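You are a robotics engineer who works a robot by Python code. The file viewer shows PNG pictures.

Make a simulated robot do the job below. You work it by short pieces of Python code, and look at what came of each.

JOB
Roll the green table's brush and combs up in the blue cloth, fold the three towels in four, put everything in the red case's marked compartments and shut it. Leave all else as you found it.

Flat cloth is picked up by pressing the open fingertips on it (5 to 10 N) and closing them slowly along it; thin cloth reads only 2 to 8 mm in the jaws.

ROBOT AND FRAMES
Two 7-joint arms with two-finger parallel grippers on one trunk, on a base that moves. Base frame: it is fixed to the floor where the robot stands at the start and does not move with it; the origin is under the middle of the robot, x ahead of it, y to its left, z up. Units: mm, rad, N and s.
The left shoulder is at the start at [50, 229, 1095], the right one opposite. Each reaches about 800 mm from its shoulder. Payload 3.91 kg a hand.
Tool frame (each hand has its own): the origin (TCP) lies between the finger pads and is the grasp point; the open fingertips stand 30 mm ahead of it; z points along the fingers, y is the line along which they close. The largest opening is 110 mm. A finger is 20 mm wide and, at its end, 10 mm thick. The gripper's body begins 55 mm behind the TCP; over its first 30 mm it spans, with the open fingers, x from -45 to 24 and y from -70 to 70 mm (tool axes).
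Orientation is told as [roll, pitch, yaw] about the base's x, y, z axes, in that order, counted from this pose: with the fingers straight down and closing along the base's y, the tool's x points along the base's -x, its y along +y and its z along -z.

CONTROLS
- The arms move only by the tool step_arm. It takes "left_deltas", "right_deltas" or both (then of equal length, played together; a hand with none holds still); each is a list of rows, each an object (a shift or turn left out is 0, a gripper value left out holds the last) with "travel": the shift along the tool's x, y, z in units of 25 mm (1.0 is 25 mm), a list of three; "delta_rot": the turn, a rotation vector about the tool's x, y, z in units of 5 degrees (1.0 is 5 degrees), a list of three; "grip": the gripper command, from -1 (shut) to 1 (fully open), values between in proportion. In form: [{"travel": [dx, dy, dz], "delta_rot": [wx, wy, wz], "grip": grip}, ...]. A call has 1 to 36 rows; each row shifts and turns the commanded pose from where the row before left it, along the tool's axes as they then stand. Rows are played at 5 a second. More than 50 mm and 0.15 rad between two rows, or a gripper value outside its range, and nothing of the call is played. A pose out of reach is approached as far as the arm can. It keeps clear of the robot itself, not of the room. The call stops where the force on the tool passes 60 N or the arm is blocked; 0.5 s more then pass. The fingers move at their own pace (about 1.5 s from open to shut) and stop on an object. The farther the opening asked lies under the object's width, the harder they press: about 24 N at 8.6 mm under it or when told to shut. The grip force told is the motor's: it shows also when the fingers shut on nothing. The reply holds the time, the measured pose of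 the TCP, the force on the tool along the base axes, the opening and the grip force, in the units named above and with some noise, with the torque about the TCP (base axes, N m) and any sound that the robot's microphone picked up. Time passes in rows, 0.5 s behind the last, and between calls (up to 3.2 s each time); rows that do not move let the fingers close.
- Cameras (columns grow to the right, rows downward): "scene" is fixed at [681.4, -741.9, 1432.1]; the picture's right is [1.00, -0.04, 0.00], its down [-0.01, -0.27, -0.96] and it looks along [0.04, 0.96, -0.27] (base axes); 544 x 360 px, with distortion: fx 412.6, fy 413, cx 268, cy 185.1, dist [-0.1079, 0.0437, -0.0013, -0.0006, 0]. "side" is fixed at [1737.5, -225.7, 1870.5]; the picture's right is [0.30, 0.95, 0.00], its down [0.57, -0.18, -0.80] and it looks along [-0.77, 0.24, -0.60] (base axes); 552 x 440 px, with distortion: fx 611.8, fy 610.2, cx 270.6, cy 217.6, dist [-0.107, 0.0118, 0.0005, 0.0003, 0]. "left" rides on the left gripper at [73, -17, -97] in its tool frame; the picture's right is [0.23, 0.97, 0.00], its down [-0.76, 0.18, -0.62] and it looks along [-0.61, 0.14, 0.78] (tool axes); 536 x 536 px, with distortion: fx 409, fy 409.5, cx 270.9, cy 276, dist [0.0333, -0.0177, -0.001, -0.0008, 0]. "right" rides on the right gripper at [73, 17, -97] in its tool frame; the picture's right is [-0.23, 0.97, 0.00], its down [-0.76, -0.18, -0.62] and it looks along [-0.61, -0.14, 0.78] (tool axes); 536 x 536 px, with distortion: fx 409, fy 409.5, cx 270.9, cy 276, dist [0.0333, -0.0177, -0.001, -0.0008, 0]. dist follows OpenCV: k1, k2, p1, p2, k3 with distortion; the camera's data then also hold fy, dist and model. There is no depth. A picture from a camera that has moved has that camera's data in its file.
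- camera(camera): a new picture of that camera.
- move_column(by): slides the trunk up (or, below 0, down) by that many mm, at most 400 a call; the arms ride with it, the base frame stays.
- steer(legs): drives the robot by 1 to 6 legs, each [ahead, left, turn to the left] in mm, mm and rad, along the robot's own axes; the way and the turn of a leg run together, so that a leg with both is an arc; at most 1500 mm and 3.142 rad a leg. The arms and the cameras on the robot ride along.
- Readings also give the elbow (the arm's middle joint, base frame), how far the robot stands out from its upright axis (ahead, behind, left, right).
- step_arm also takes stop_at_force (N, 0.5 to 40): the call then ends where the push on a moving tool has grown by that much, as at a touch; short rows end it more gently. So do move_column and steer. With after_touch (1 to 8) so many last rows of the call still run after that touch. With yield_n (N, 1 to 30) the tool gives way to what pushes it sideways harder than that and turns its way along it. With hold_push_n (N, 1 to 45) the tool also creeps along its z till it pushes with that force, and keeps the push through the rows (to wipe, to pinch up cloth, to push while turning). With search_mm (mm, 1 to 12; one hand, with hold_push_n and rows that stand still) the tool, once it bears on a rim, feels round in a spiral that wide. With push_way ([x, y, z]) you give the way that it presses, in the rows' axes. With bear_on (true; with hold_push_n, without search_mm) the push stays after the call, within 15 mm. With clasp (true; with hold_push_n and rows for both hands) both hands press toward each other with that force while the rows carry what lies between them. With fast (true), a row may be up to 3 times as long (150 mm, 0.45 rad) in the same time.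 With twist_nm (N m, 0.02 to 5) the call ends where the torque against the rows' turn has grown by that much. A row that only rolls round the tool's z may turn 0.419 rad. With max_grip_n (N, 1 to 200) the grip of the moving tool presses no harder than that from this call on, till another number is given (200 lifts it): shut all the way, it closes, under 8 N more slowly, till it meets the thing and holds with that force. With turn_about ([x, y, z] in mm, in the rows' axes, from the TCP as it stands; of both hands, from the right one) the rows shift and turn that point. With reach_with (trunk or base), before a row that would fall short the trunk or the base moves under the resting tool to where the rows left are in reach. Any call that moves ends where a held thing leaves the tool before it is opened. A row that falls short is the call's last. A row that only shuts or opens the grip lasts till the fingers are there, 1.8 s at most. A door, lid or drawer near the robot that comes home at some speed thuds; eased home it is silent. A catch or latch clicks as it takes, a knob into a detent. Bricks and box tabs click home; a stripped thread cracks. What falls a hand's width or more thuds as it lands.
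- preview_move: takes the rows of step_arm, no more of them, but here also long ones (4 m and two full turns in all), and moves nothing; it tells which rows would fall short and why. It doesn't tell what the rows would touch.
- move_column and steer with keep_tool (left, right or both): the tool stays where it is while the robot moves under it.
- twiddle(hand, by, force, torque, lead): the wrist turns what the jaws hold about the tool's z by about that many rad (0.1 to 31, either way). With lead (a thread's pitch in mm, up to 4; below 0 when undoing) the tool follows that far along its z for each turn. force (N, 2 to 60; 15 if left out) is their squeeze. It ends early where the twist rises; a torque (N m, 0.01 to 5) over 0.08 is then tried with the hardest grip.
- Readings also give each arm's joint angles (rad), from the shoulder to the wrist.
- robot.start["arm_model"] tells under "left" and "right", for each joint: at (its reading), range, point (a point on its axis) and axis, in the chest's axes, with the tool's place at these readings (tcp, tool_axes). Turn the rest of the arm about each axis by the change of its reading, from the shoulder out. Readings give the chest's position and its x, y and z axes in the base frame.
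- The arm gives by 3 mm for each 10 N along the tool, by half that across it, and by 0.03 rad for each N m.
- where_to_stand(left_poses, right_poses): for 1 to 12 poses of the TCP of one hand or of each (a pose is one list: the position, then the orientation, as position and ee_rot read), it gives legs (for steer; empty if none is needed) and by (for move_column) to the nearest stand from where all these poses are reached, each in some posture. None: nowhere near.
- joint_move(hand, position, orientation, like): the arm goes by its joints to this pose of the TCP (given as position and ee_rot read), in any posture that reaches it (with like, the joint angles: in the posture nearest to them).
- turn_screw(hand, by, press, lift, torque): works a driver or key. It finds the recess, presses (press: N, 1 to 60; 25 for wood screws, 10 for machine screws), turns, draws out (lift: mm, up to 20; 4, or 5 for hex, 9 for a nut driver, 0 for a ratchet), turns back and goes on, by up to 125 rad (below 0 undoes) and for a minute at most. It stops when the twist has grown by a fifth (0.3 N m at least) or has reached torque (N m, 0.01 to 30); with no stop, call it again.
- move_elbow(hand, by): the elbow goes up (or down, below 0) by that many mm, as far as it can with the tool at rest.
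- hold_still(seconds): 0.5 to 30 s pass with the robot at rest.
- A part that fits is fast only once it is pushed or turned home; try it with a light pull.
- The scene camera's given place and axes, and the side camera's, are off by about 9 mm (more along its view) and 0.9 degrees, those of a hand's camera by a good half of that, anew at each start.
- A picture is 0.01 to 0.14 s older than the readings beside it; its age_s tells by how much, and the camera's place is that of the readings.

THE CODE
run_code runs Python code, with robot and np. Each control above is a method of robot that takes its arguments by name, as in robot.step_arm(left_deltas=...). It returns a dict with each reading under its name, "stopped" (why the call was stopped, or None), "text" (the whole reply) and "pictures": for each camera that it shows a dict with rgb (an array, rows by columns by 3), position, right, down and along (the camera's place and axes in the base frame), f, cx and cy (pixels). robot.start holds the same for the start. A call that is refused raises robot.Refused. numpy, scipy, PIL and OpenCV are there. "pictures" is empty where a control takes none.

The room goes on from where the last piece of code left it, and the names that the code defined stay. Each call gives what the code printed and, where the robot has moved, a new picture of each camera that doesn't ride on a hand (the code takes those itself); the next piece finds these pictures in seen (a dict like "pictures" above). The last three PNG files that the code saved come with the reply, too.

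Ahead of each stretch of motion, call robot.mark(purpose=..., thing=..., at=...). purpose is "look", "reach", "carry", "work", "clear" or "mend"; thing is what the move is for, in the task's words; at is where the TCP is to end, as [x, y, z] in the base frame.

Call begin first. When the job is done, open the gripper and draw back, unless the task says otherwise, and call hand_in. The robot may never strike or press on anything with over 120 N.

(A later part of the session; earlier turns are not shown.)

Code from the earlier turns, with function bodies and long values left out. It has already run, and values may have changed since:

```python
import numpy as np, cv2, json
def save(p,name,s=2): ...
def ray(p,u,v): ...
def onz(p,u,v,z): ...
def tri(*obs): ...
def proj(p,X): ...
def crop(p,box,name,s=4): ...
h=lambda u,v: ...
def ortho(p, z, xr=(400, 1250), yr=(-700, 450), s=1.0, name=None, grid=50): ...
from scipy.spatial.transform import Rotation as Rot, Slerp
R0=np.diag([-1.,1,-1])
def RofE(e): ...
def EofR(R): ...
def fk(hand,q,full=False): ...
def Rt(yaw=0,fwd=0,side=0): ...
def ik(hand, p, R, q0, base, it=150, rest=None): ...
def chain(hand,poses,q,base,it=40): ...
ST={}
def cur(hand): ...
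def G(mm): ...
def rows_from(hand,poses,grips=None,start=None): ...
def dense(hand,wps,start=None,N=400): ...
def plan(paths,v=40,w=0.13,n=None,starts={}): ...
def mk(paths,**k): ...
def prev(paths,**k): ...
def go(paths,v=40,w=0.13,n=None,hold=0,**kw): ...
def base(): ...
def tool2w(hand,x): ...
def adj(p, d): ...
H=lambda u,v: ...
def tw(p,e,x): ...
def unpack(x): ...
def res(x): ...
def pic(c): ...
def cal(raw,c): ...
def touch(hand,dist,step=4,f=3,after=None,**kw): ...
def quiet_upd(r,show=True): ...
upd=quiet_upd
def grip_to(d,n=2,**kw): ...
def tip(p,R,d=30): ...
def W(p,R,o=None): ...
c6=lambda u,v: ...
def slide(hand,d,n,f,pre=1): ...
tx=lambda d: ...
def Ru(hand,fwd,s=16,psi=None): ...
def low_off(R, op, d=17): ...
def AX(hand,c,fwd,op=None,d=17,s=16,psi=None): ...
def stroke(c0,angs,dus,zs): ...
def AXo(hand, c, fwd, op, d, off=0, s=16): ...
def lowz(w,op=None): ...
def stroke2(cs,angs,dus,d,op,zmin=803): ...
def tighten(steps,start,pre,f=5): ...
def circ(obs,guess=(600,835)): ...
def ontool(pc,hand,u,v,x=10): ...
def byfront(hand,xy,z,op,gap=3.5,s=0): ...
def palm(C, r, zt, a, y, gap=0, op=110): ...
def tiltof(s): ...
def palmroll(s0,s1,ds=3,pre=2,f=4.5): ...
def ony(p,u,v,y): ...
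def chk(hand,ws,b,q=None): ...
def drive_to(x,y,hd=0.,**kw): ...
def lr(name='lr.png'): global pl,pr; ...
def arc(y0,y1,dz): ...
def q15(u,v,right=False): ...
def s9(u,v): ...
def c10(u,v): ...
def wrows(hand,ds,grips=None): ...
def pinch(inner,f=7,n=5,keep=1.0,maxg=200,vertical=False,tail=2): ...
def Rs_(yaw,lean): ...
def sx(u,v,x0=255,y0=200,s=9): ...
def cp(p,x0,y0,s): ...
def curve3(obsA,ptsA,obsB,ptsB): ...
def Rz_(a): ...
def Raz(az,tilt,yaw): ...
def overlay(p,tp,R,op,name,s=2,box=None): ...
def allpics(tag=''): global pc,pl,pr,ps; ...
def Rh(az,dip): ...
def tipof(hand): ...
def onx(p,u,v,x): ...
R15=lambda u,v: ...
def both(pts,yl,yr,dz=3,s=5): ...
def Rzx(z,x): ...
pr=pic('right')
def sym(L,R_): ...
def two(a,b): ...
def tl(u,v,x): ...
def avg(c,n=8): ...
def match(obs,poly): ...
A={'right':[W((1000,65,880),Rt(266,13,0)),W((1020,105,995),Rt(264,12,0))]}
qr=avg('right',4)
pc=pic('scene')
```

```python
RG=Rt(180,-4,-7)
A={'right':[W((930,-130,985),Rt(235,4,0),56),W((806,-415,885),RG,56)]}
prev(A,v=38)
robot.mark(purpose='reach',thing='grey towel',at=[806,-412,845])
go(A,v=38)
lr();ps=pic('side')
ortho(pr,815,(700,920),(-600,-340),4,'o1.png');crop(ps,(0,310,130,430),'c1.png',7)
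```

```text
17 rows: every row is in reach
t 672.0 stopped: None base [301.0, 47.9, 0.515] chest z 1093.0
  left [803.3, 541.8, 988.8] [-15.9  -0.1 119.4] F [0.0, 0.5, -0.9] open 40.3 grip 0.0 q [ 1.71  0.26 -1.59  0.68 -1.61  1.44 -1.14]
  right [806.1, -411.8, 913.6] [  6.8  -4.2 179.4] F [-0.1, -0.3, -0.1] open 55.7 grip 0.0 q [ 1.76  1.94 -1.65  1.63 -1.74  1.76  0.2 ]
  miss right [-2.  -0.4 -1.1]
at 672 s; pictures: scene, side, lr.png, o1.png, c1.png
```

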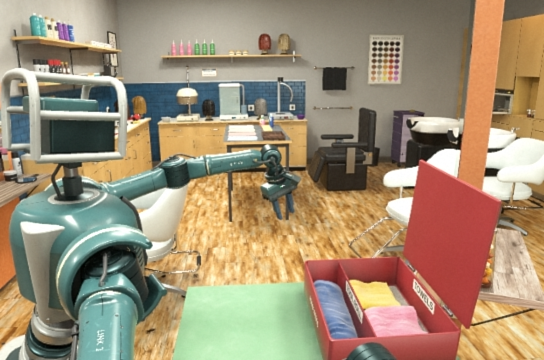

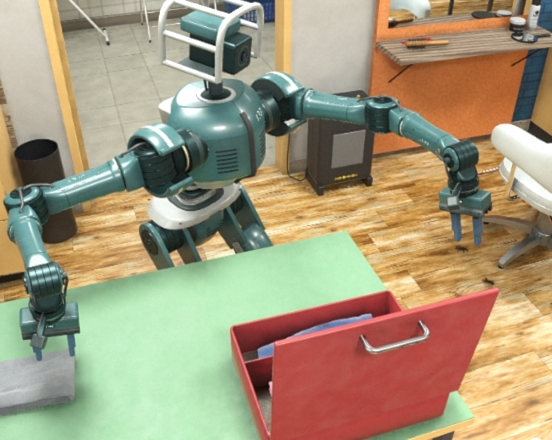

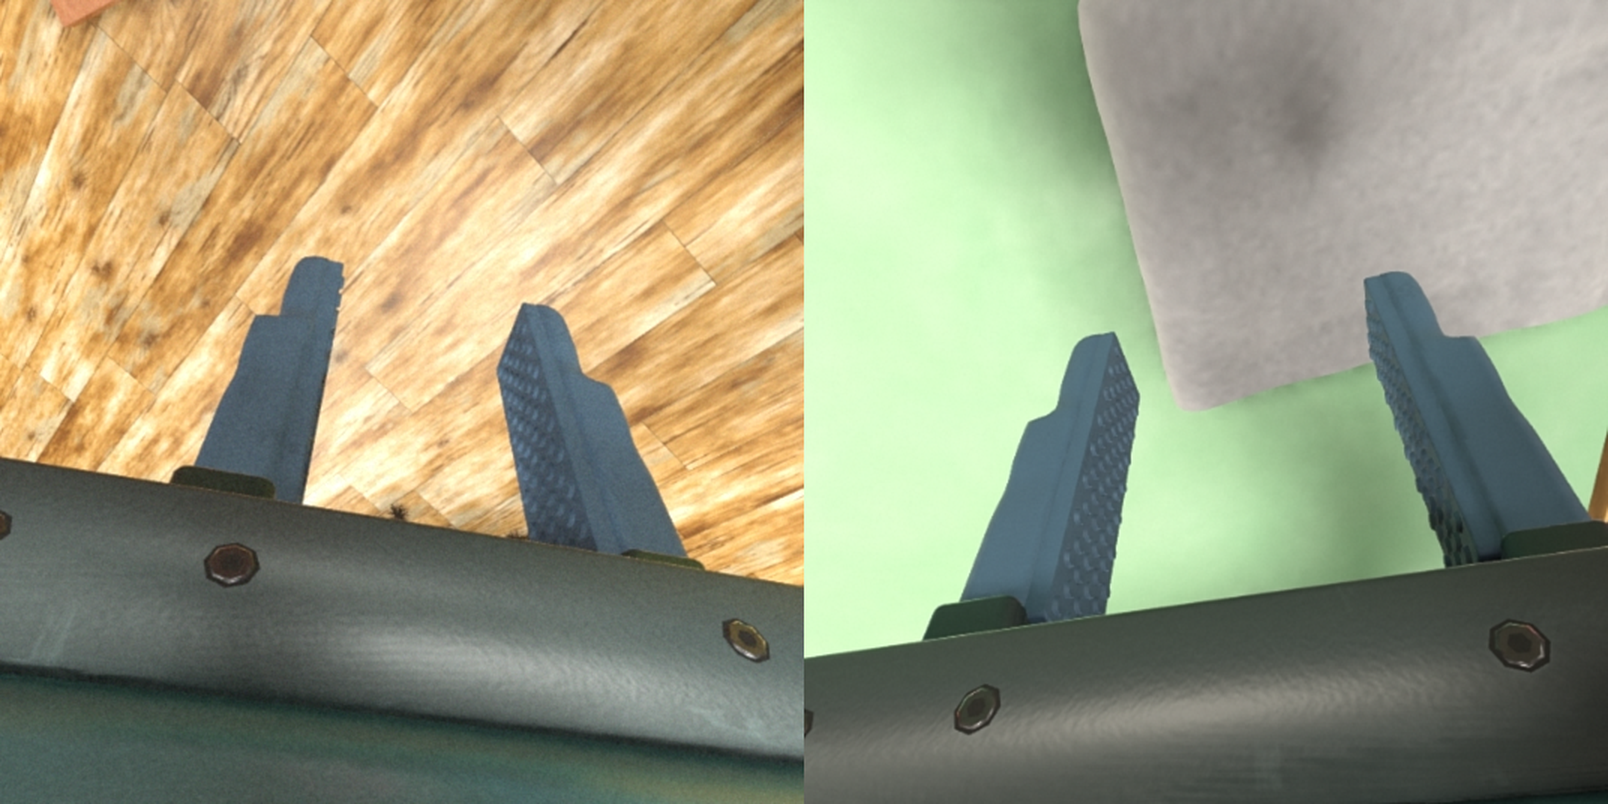

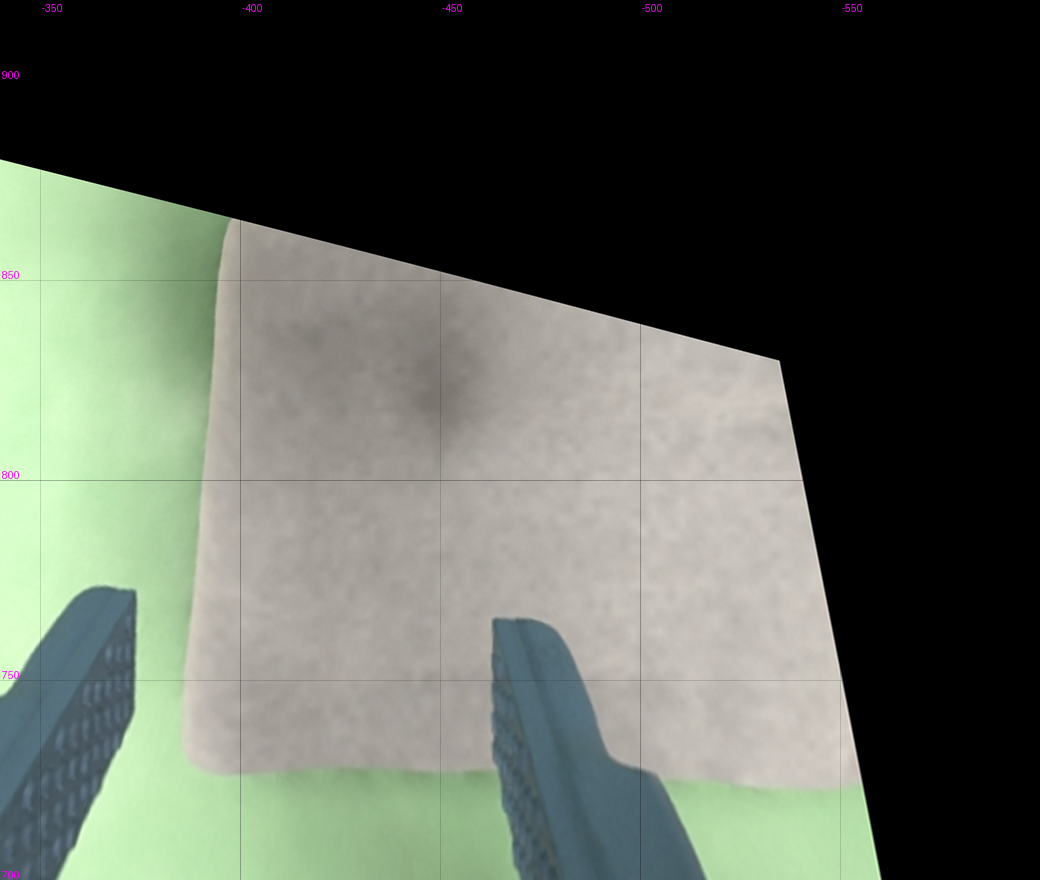

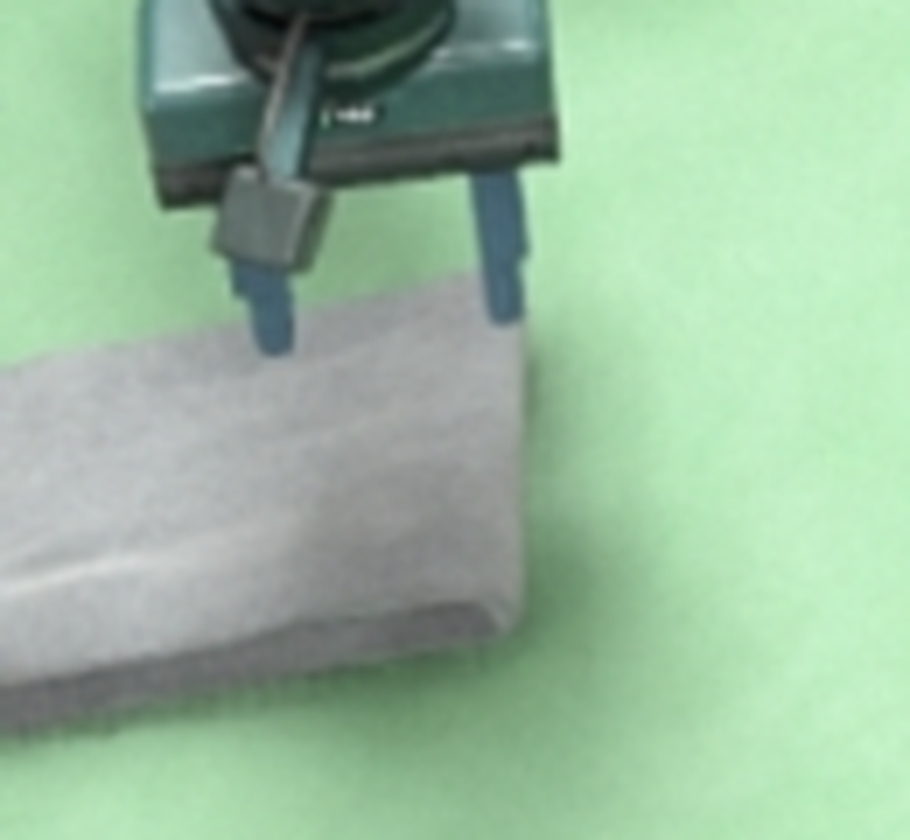

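```python
RG=Rz_(-4)@Rt(180,-4,-7)
A={'right':[W((803,-415,850),RG,54),W((803,-416,821),RG,54)]}
go(A,v=18)
pinch({'right':None},f=7,n=8,vertical=True)
print(tipof('right'))
lr();ps=pic('side');crop(ps,(0,310,130,430),'c1.png',7)
```

```text
t 673.3 stopped: None base [301.0, 47.9, 0.515] chest z 1092.9
  left [803.5, 541.7, 988.9] [-15.9  -0.1 119.4] F [0.0, 0.5, -0.8] open 40.3 grip 0.1 q [ 1.71  0.25 -1.59  0.68 -1.61  1.44 -1.14]
  right [806.5, -412.2, 850.7] [  7.4  -3.9 175.4] F [0.2, -0.4, 0.0] open 55.7 grip 0.0 q [ 1.74  1.94 -1.84  1.61 -1.74  1.57  0.29]
  miss right [ 1.2  0.3 -0. ]
t 677.9 stopped: None base [301.0, 47.9, 0.515] chest z 1092.9
  left [802.9, 542.1, 989.0] [-15.9  -0.1 119.4] F [0.0, 0.5, -0.8] open 40.3 grip 0.0 q [ 1.71  0.26 -1.59  0.68 -1.61  1.44 -1.14]
  right [806.2, -412.4, 841.0] [  7.5  -3.7 175.3] F [-0.3, -1.7, 7.2] open 15.1 grip 23.9 q [ 1.73  1.93 -1.86  1.61 -1.74  1.52  0.3 ]
  extra {'left_mean force': [0.0, 0.41, -0.8], 'right_mean force': [0.16, -1.87, 5.19]}
[ 803.95510823 -416.14827557  811.31985695]
at 678 s; pictures: scene, side, lr.png, c1.png
```

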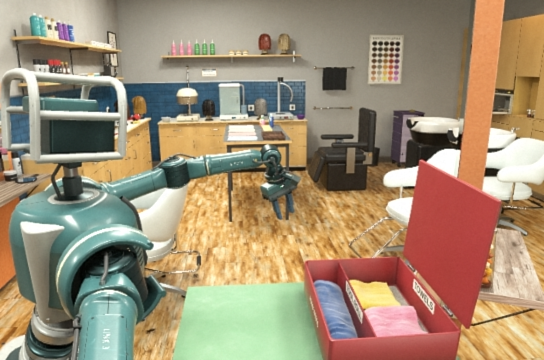

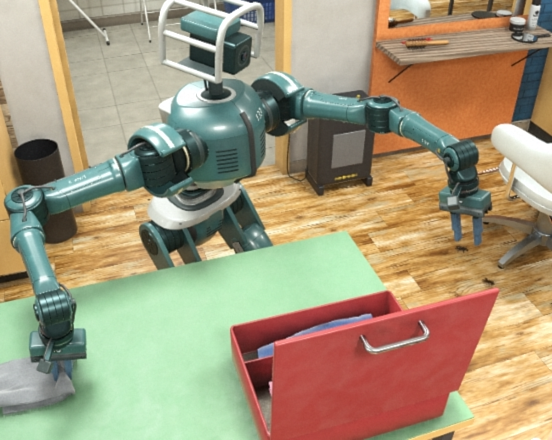

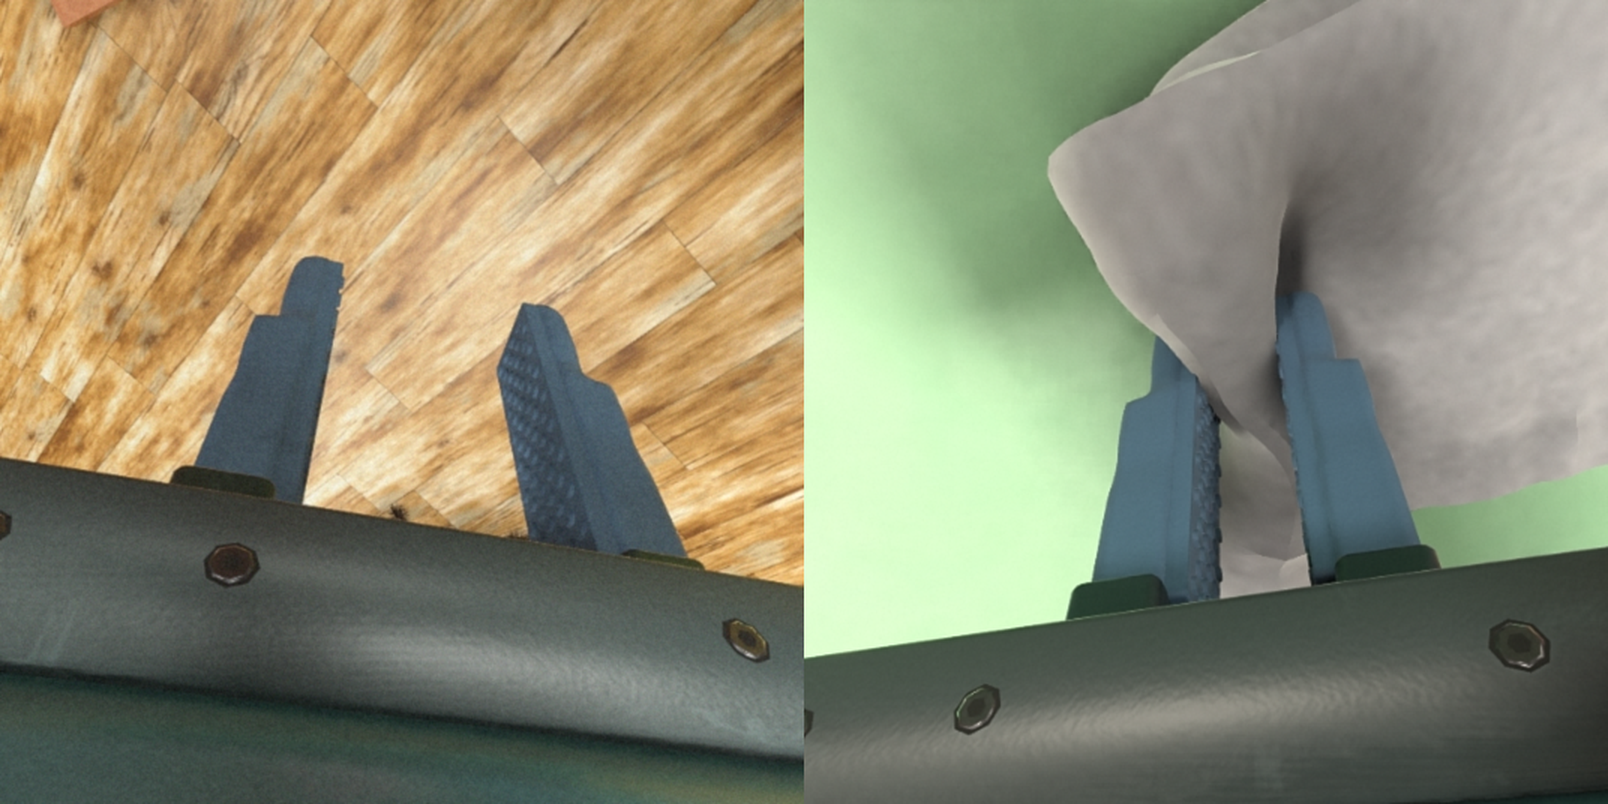

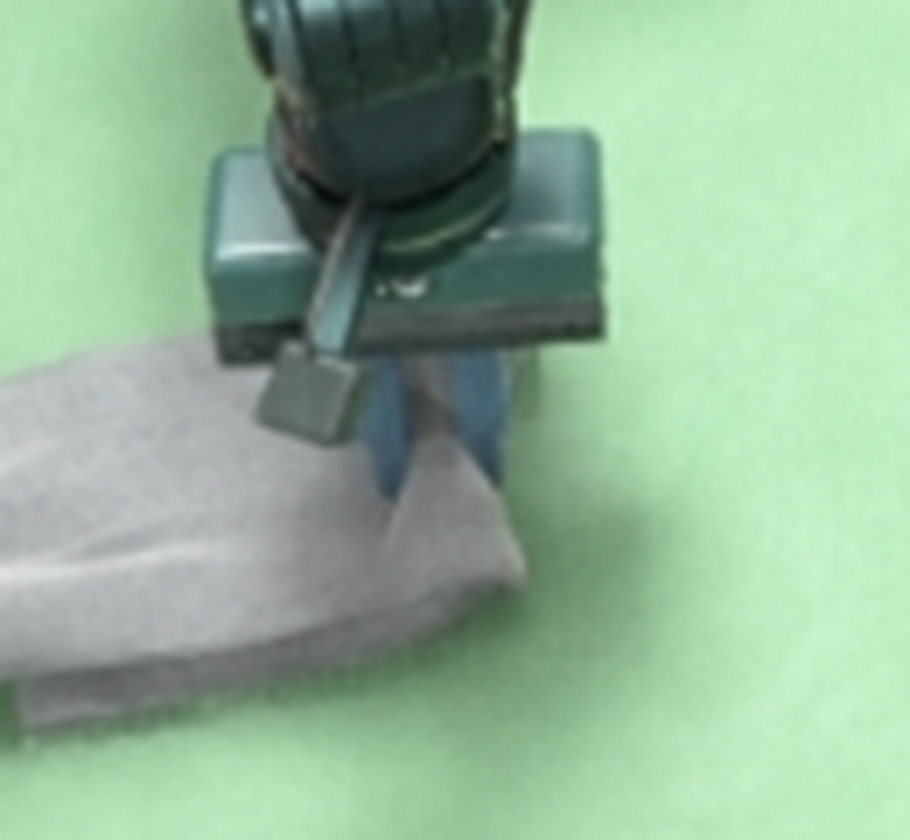

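```python
A={'right':[W((804,-416,900),Rz_(-4)@Rt(180,-4,-4)),W((808,-400,1000),Rt(190,0,0)),W((840,-270,1085),Rt(235,2,0)),W((900,-90,1100),Rt(280,4,0))]}
prev(A,v=26,w=0.12)
robot.mark(purpose='carry',thing='grey towel',at=[1032,62,895])
go(A,v=26,w=0.12)
lr();ps=pic('side');pc=pic('scene');crop(ps,(130,220,300,380),'c1.png',6);crop(pc,(290,170,450,360),'c2.png',6)
```

```text
23 rows: every row is in reach
t 682.9 stopped: None base [301.0, 47.9, 0.515] chest z 1093.0
  left [803.4, 541.6, 989.1] [-15.9  -0.1 119.4] F [0.0, 0.2, -0.7] open 40.3 grip 0.1 q [ 1.71  0.25 -1.6   0.68 -1.61  1.43 -1.14]
  right [897.0, -90.7, 1128.9] [  4.2  -0.4 -80.2] F [0.0, -0.3, -0.5] open 12.3 grip 17.3 q [-0.39  2.27  0.53  1.45 -0.99  1.61 -1.  ]
  miss right [-0.9 -0.7 -1. ]
at 684 s; pictures: scene, side, lr.png, c1.png, c2.png
```

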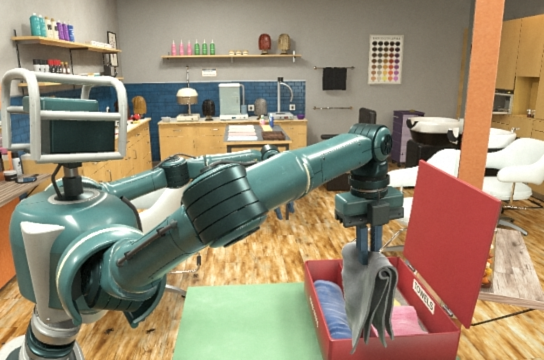

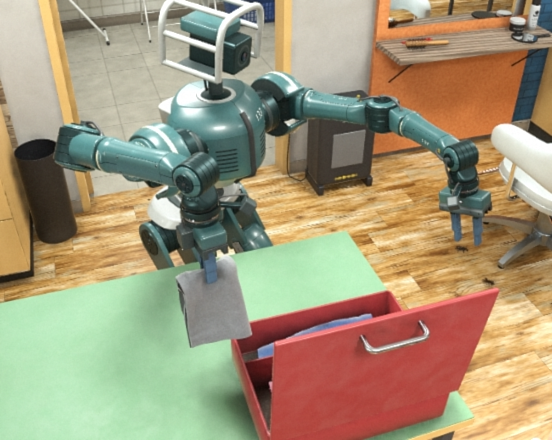

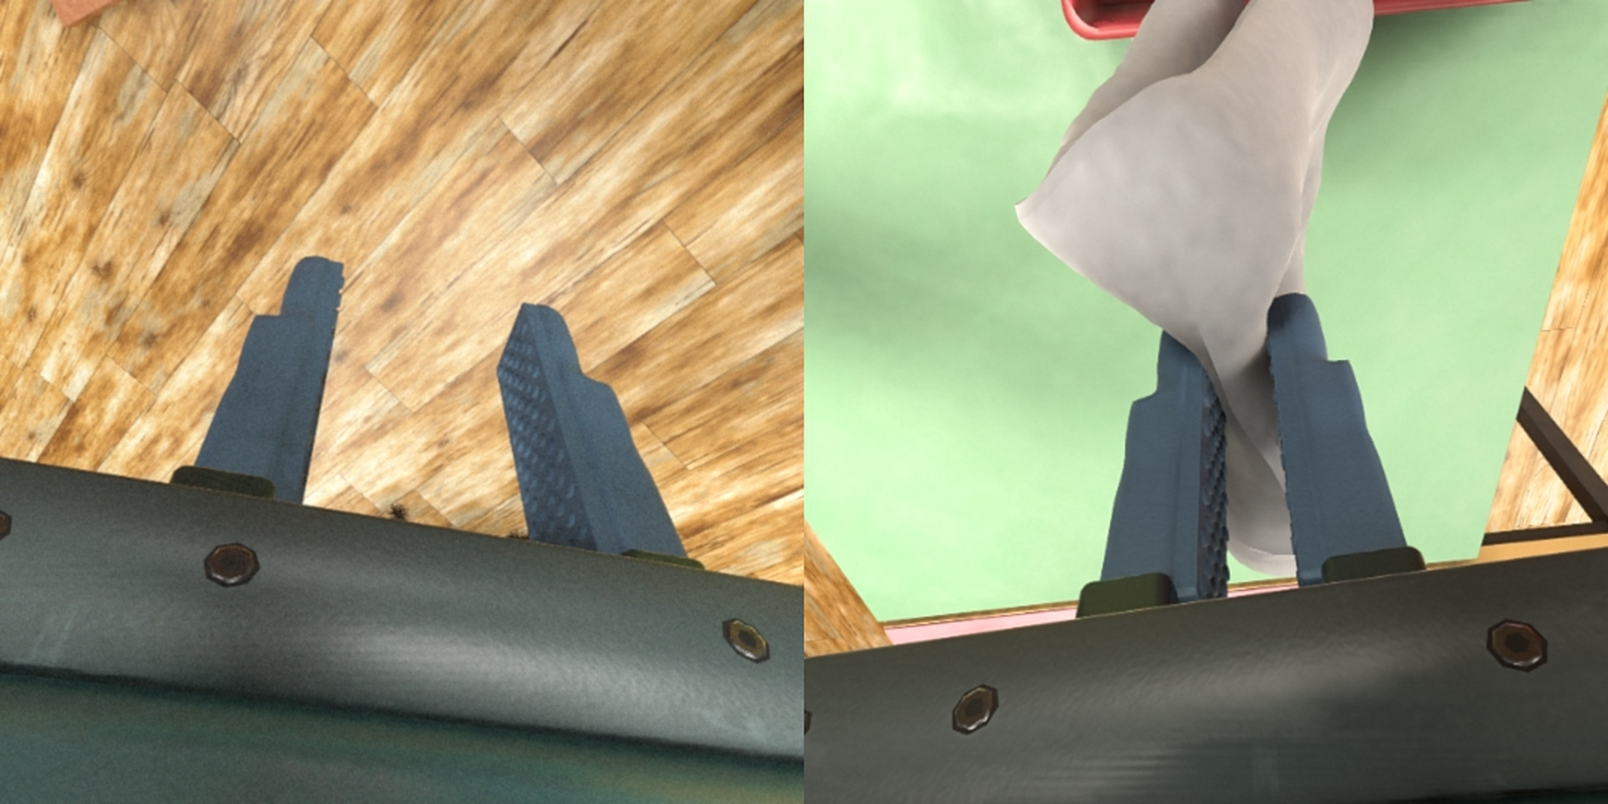

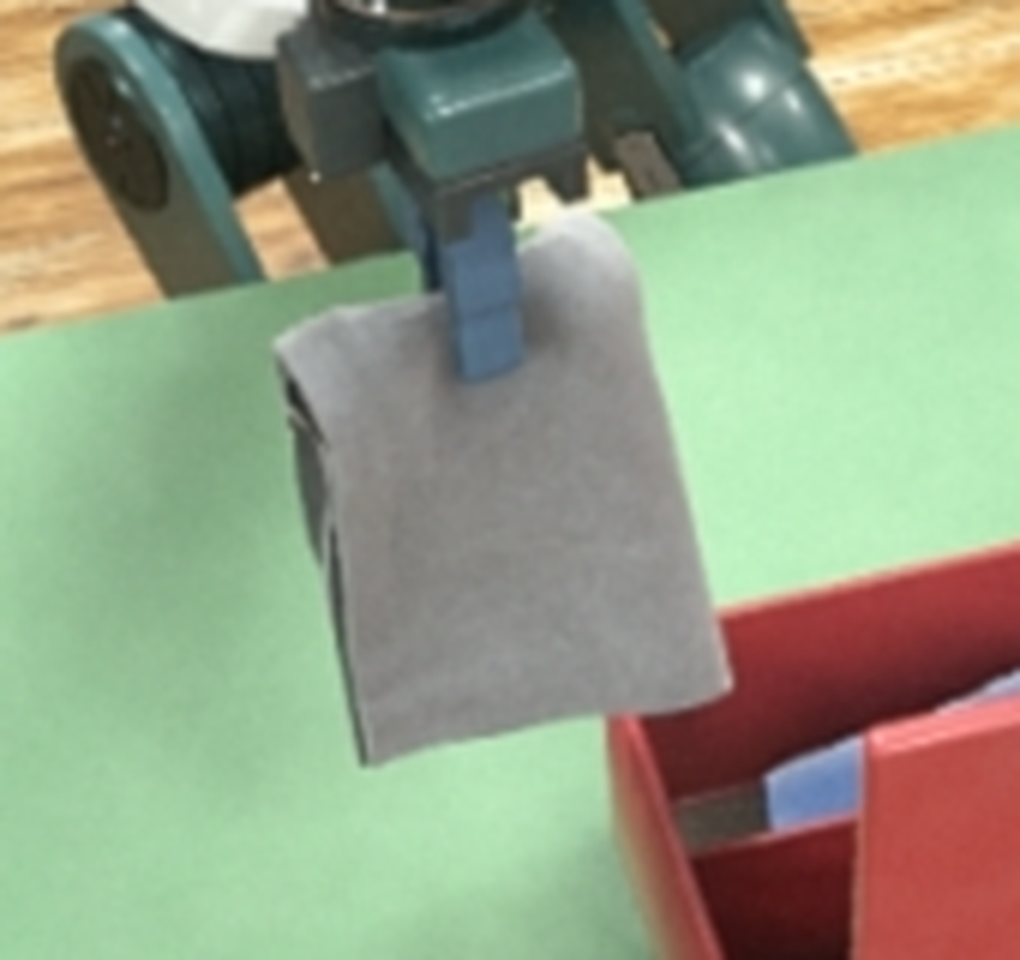

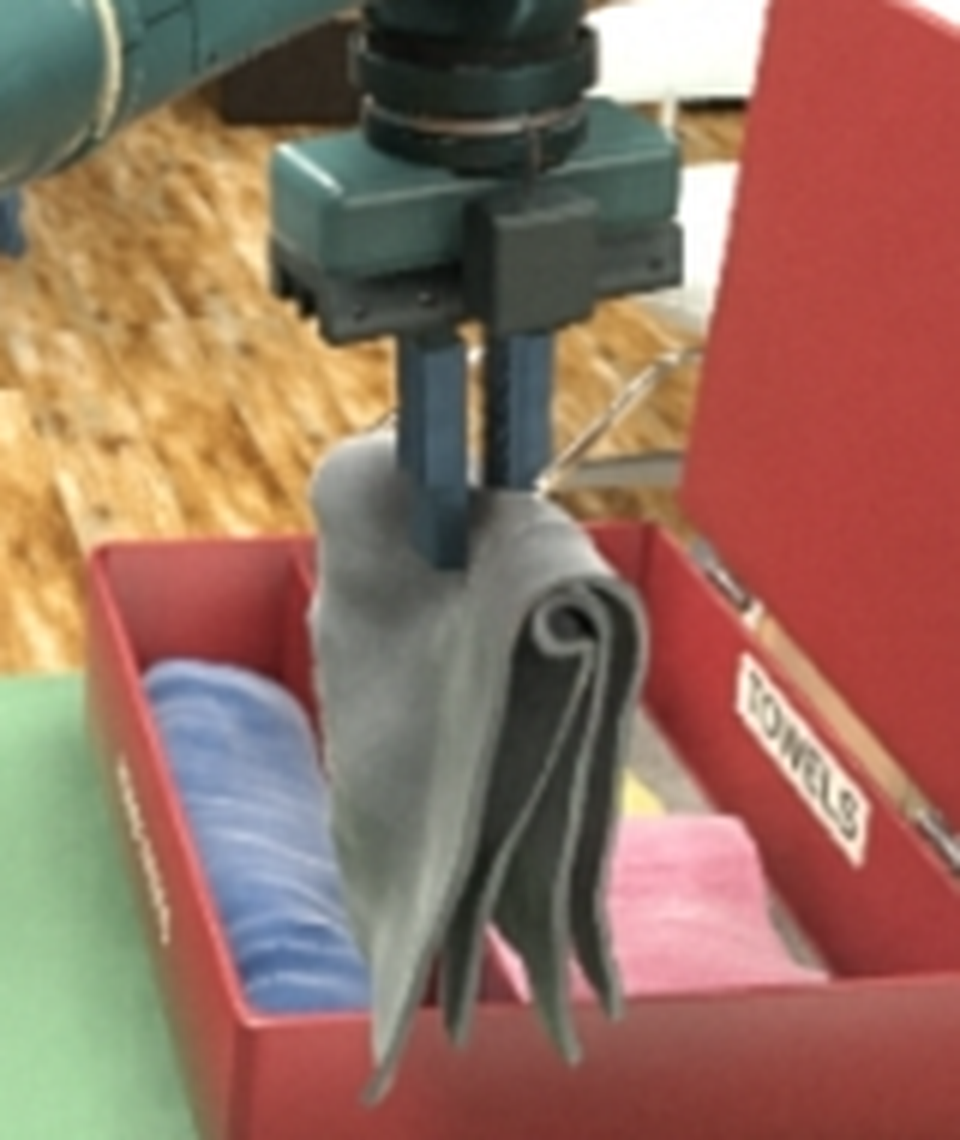

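```python
C=cp(pc,290,170,6)
for uv in [(372,1100),(455,1042),(572,1060),(615,1018),(590,578)]: print(uv,ony(*C(*uv),-150),ony(*C(*uv),-135))
C=cp(ps,130,220,6);print([onx(*C(365,765),x).round() for x in(905,925)],[onx(*C(730,690),x).round() for x in(905,925)])
A={'right':[W((1000,80,1105),Rt(330,9,8)),W((1032,195,1060),Rt(360,12,22)),W((1032,200,1005),Rt(360,12,24))]}
r=prev(A,v=24,w=0.11)
chk('right',A['right'],base())
chk('right',A['right'],base(),q=np.array([1.7,0.5,-1.55,0.8,-1.6,1.6,-1.0]))
```

```text
(372, 1100) [ 863. -150.  945.] [ 868. -135.  933.]
(455, 1042) [ 887. -150.  964.] [ 892. -135.  953.]
(572, 1060) [ 924. -150.  955.] [ 930. -135.  943.]
(615, 1018) [ 936. -150.  969.] [ 942. -135.  958.]
(590, 578) [ 914. -150. 1117.] [ 920. -135. 1109.]
[array([ 905., -144.,  925.]), array([ 925., -146.,  948.])] [array([905., -17., 921.]), array([925., -22., 944.])]
17 rows: right hand would fall short: row 9, 10, 11, 12 (row 9: joint 1, 2 at its end (1 is at the shoulder); short by 22.0 mm and 0.105 rad; another posture of the arm reaches the last pose; with reach_with the robot looks for a place from which the rows are in reach)
  right [ 995.   76. 1134.] [-1.    2.56  1.09  0.74 -1.09  1.61 -1.91] 48.5 5.5
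  right [1026.  184. 1087.] [-1.14  2.56  1.19  0.63 -1.03  1.32 -2.37] 127.3 12.7
  right [1026.  188. 1032.] [-1.14  2.56  1.05  0.74 -0.91  1.14 -2.37] 107.4 10.8
  right [ 995.   76. 1134.] [ 2.03  0.51 -1.72  0.71 -1.37  1.71 -1.88] 0.0 0.0
  right [1026.  184. 1087.] [ 1.83  0.27 -1.47  0.38 -1.46  1.47 -2.45] 0.0 0.0
  right [1026.  188. 1032.] [ 1.72  0.39 -1.46  0.63 -1.47  1.34 -2.35] 0.0 0.0
at 684 s; pictures: scene, side
```

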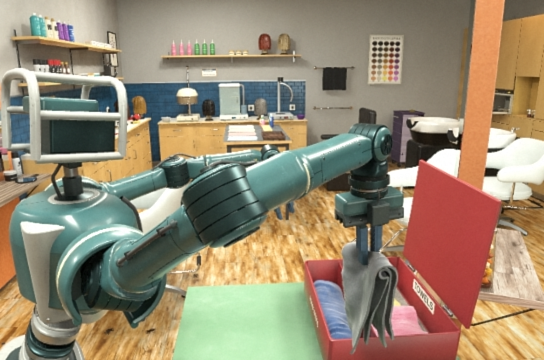

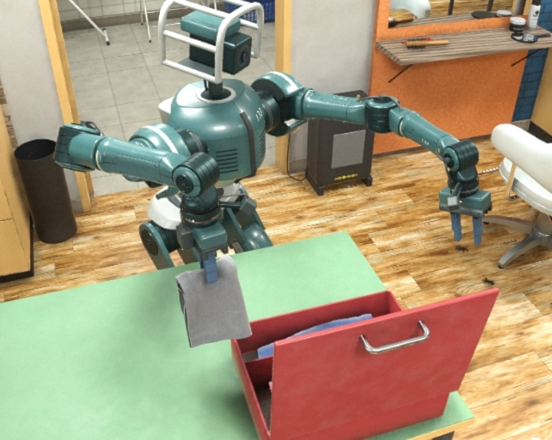

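```python
b=base();Rb=Rot.from_euler('z',b[2]).as_matrix();q0=np.array(ST['right_joint angles'])
def simj(q0,q1,n=11):
    for t in np.linspace(0,1,n):
        T,RT,pts,axs=fk('right',q0+(q1-q0)*t,True);T=Rb@T+[b[0],b[1],b[3]];RT=Rb@RT;el=Rb@pts[3]+[b[0],b[1],b[3]]
        print(round(t,1),(T+30*RT[:,2]).round(),'z axis',RT[:,2].round(2),'elbow',el.round())
for tp,R in [((930,-20,1120),Rt(305,6,3)),((1000,80,1105),Rt(330,9,8))]:
    w_=W(tp,R)
    for seed in ([2.03,0.51,-1.72,0.71,-1.37,1.71,-1.88],[2.6,0.7,-2.3,1.1,-1.0,1.7,-1.4]):
        q1,e,ea,el=ik('right',w_[0],w_[1],np.array(seed),b,it=40);print(tp,q1.round(2),e,ea);simj(q0,q1,7)
```

```text
(930, -20, 1120) [ 2.23  0.85 -1.84  1.22 -1.29  1.84 -1.31] 2.3480185464362513e-13 2.0027377957298874e-14
0.0 [ 899.  -92. 1099.] z axis [ 0.07  0.01 -1.  ] elbow [ 653. -283. 1277.]
0.2 [ 898. -226. 1096.] z axis [ 0.1   0.15 -0.98] elbow [ 604. -363. 1234.]
0.3 [ 890. -270. 1033.] z axis [ 0.05  0.34 -0.94] elbow [ 594. -399. 1159.]
0.5 [ 900. -223.  978.] z axis [-0.06  0.48 -0.88] elbow [ 628. -388. 1096.]
0.7 [ 916. -130.  974.] z axis [-0.16  0.46 -0.87] elbow [ 683. -341. 1083.]
0.8 [ 926.  -51. 1025.] z axis [-0.12  0.3  -0.94] elbow [ 723. -283. 1132.]
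1.0 [ 930.  -20. 1120.] z axis [ 0.1   0.05 -0.99] elbow [ 717. -235. 1223.]
(930, -20, 1120) [ 2.24  0.85 -1.86  1.22 -1.28  1.83 -1.31] 9.947598300641403e-14 1.369274177651649e-14
0.0 [ 899.  -92. 1099.] z axis [ 0.07  0.01 -1.  ] elbow [ 653. -283. 1277.]
0.2 [ 898. -226. 1095.] z axis [ 0.1   0.15 -0.98] elbow [ 604. -363. 1234.]
0.3 [ 890. -270. 1033.] z axis [ 0.05  0.34 -0.94] elbow [ 594. -399. 1158.]
0.5 [ 900. -221.  977.] z axis [-0.06  0.48 -0.88] elbow [ 628. -388. 1096.]
0.7 [ 915. -129.  974.] z axis [-0.16  0.47 -0.87] elbow [ 683. -341. 1083.]
0.8 [ 926.  -49. 1025.] z axis [-0.13  0.3  -0.94] elbow [ 723. -282. 1133.]
1.0 [ 930.  -20. 1120.] z axis [ 0.1   0.05 -0.99] elbow [ 717. -235. 1225.]
(1000, 80, 1105) [ 2.03  0.51 -1.72  0.71 -1.37  1.71 -1.88] 1.4561792860887974e-13 1.916901653094383e-14
0.0 [ 899.  -92. 1099.] z axis [ 0.07  0.01 -1.  ] elbow [ 653. -283. 1277.]
0.2 [ 917. -241. 1084.] z axis [ 0.12  0.21 -0.97] elbow [ 612. -367. 1218.]
0.3 [ 923. -287.  995.] z axis [ 0.08  0.43 -0.9 ] elbow [ 613. -395. 1128.]
0.5 [ 945. -219.  917.] z axis [-0.05  0.57 -0.82] elbow [ 658. -363. 1059.]
0.7 [971. -94. 906.] z axis [-0.17  0.56 -0.81] elbow [ 719. -288. 1050.]
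0.8 [990.  19. 971.] z axis [-0.14  0.39 -0.91] elbow [ 758. -198. 1109.]
1.0 [1000.   80. 1105.] z axis [ 0.16  0.14 -0.98] elbow [ 742. -121. 1214.]
(1000, 80, 1105) [ 2.04  0.51 -1.76  0.71 -1.33  1.7  -1.89] 1.6077746776921858e-13 2.3275290142836828e-14
0.0 [ 899.  -92. 1099.] z axis [ 0.07  0.01 -1.  ] elbow [ 653. -283. 1277.]
0.2 [ 917. -241. 1082.] z axis [ 0.12  0.21 -0.97] elbow [ 612. -367. 1217.]
0.3 [ 922. -285.  993.] z axis [ 0.07  0.44 -0.9 ] elbow [ 613. -395. 1128.]
0.5 [ 944. -215.  914.] z axis [-0.05  0.58 -0.81] elbow [ 658. -362. 1059.]
0.7 [970. -90. 905.] z axis [-0.18  0.56 -0.81] elbow [ 720. -287. 1050.]
0.8 [989.  21. 970.] z axis [-0.15  0.39 -0.91] elbow [ 758. -198. 1111.]
1.0 [1000.   80. 1105.] z axis [ 0.16  0.14 -0.98] elbow [ 741. -121. 1216.]
at 684 s; pictures: none, as the robot has not moved
```

```python
R=Rt(305,6,3);w_=W((925,-35,1135),R)
e=Rot.from_matrix(R@R0.T).as_euler('xyz');assert np.allclose(RofE(e),R,atol=1e-6)
q1,_,_,_=ik('right',w_[0],R,np.array([2.1,0.85,-1.75,1.2,-1.3,1.85,-1.3]),base(),it=40);print(q1.round(2))
try:
    upd(robot.joint_move(hand='right',position=w_[0].tolist(),orientation=e.tolist(),like=q1.tolist()))
except robot.Refused as ex: print('refused',ex)
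lr();ps=pic('side');pc=pic('scene');crop(pc,(290,170,450,360),'c2.png',6)
```

```text
[ 2.28  0.87 -1.85  1.22 -1.28  1.87 -1.33]
refused it found no way there; nothing moved
at 684 s; pictures: scene, side, lr.png, c2.png
```

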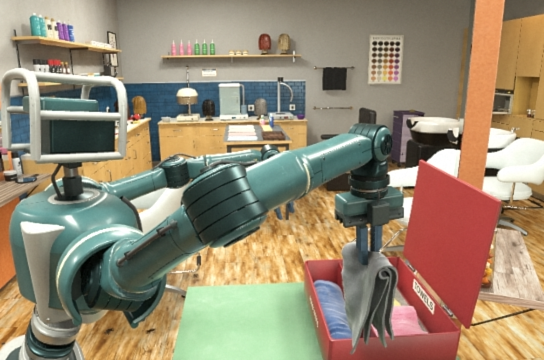

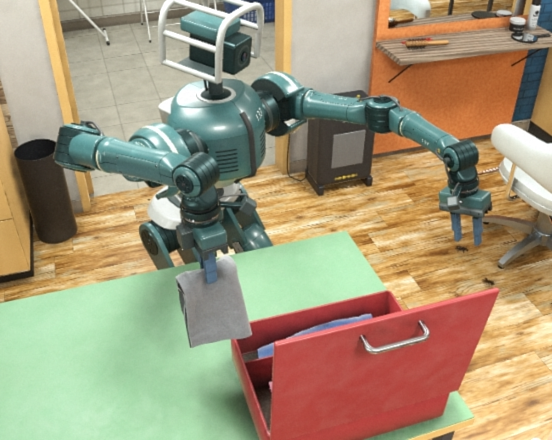

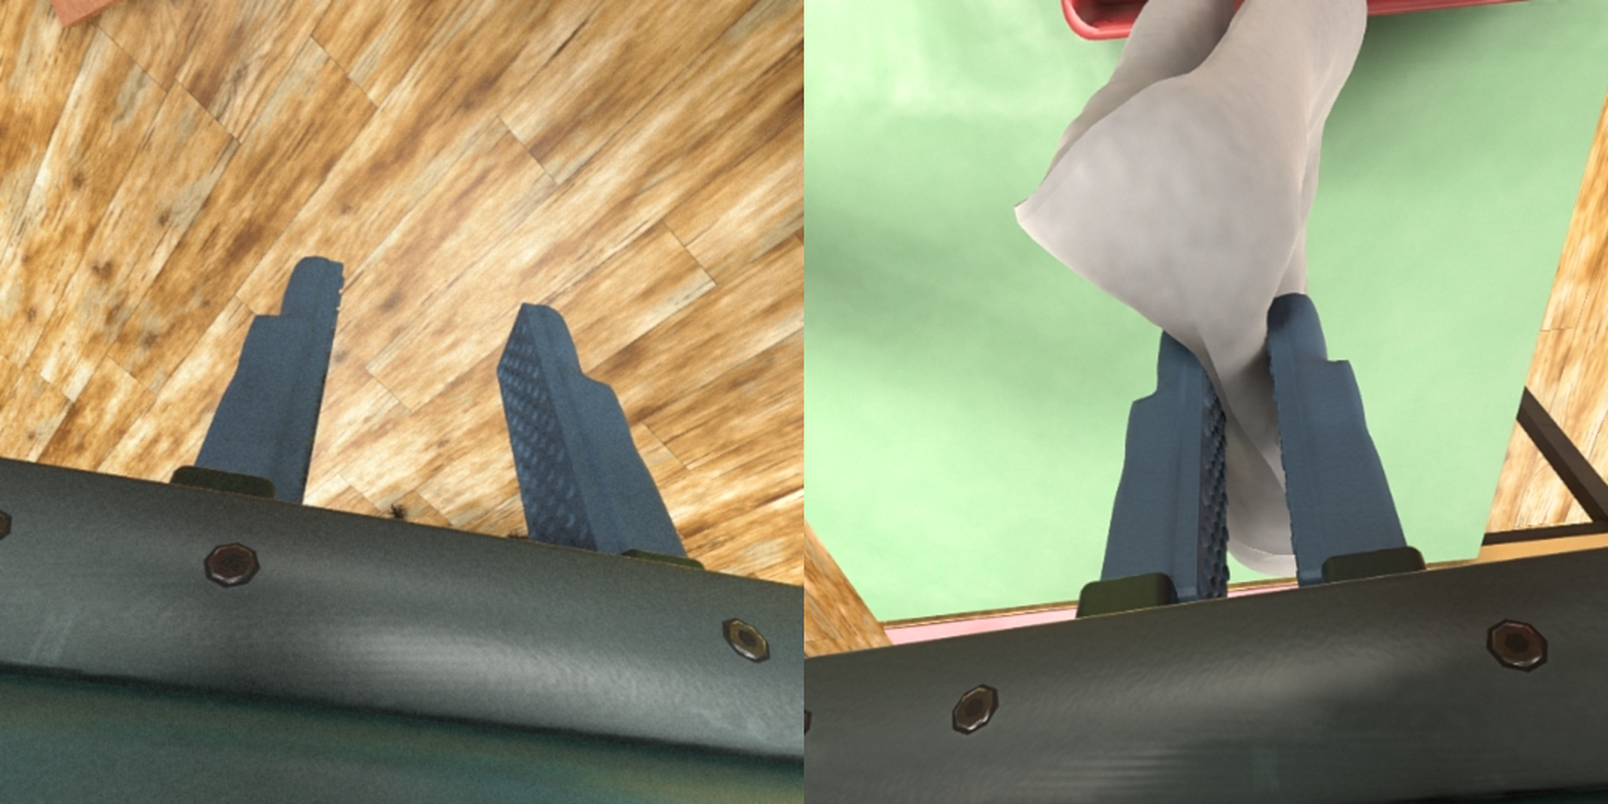

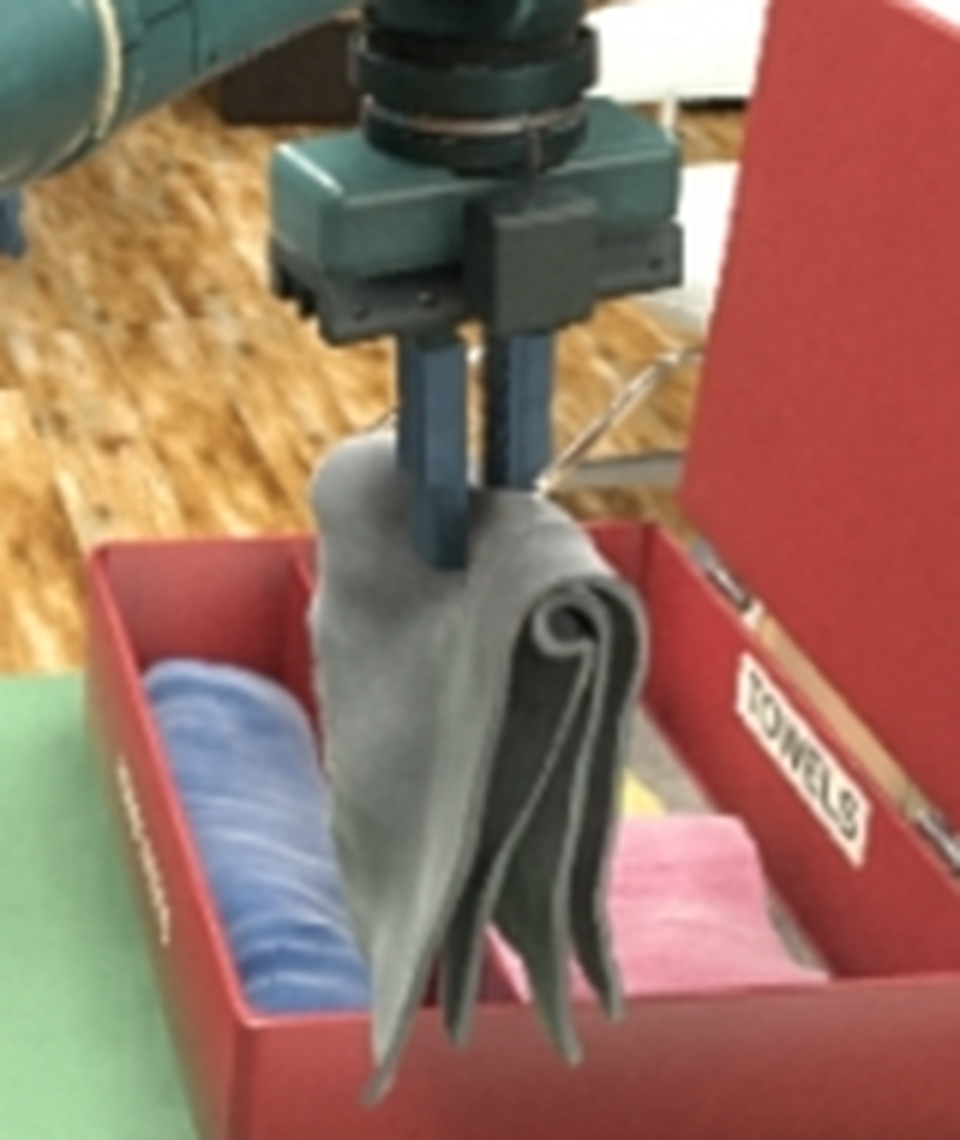

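```python
import inspect
print(ST.keys())
allpics()
```

```text
dict_keys(['stopped', 'clock', 'left_position', 'left_ee_rot', 'left_wrist_force', 'left_torque', 'left_opening', 'left_finger_force', 'left_joint angles', 'left_elbow', 'right_position', 'right_ee_rot', 'right_wrist_force', 'right_torque', 'right_opening', 'right_finger_force', 'right_joint angles', 'right_elbow', 'trunk travel left (down, up)', 'robot x, y, heading', 'stands out', 'chest position', 'chest axes', 'arm_model', "right joints allow a turn about the tool's z of", "left joints allow a turn about the tool's z of", 'stopped in row 7 (left hand)', 'stopped in row 7 (right hand)', 'left_mean force', 'right_mean force', 'taken', 'stopped in row 6 (right hand)', 'stopped in row 3 (left hand)', 'stopped in row 8 (right hand)', 'left_still pressing with', 'stopped in row 6 (left hand)', 'right_still pressing with'])
at 684 s; pictures: lr.png, fx.png
```

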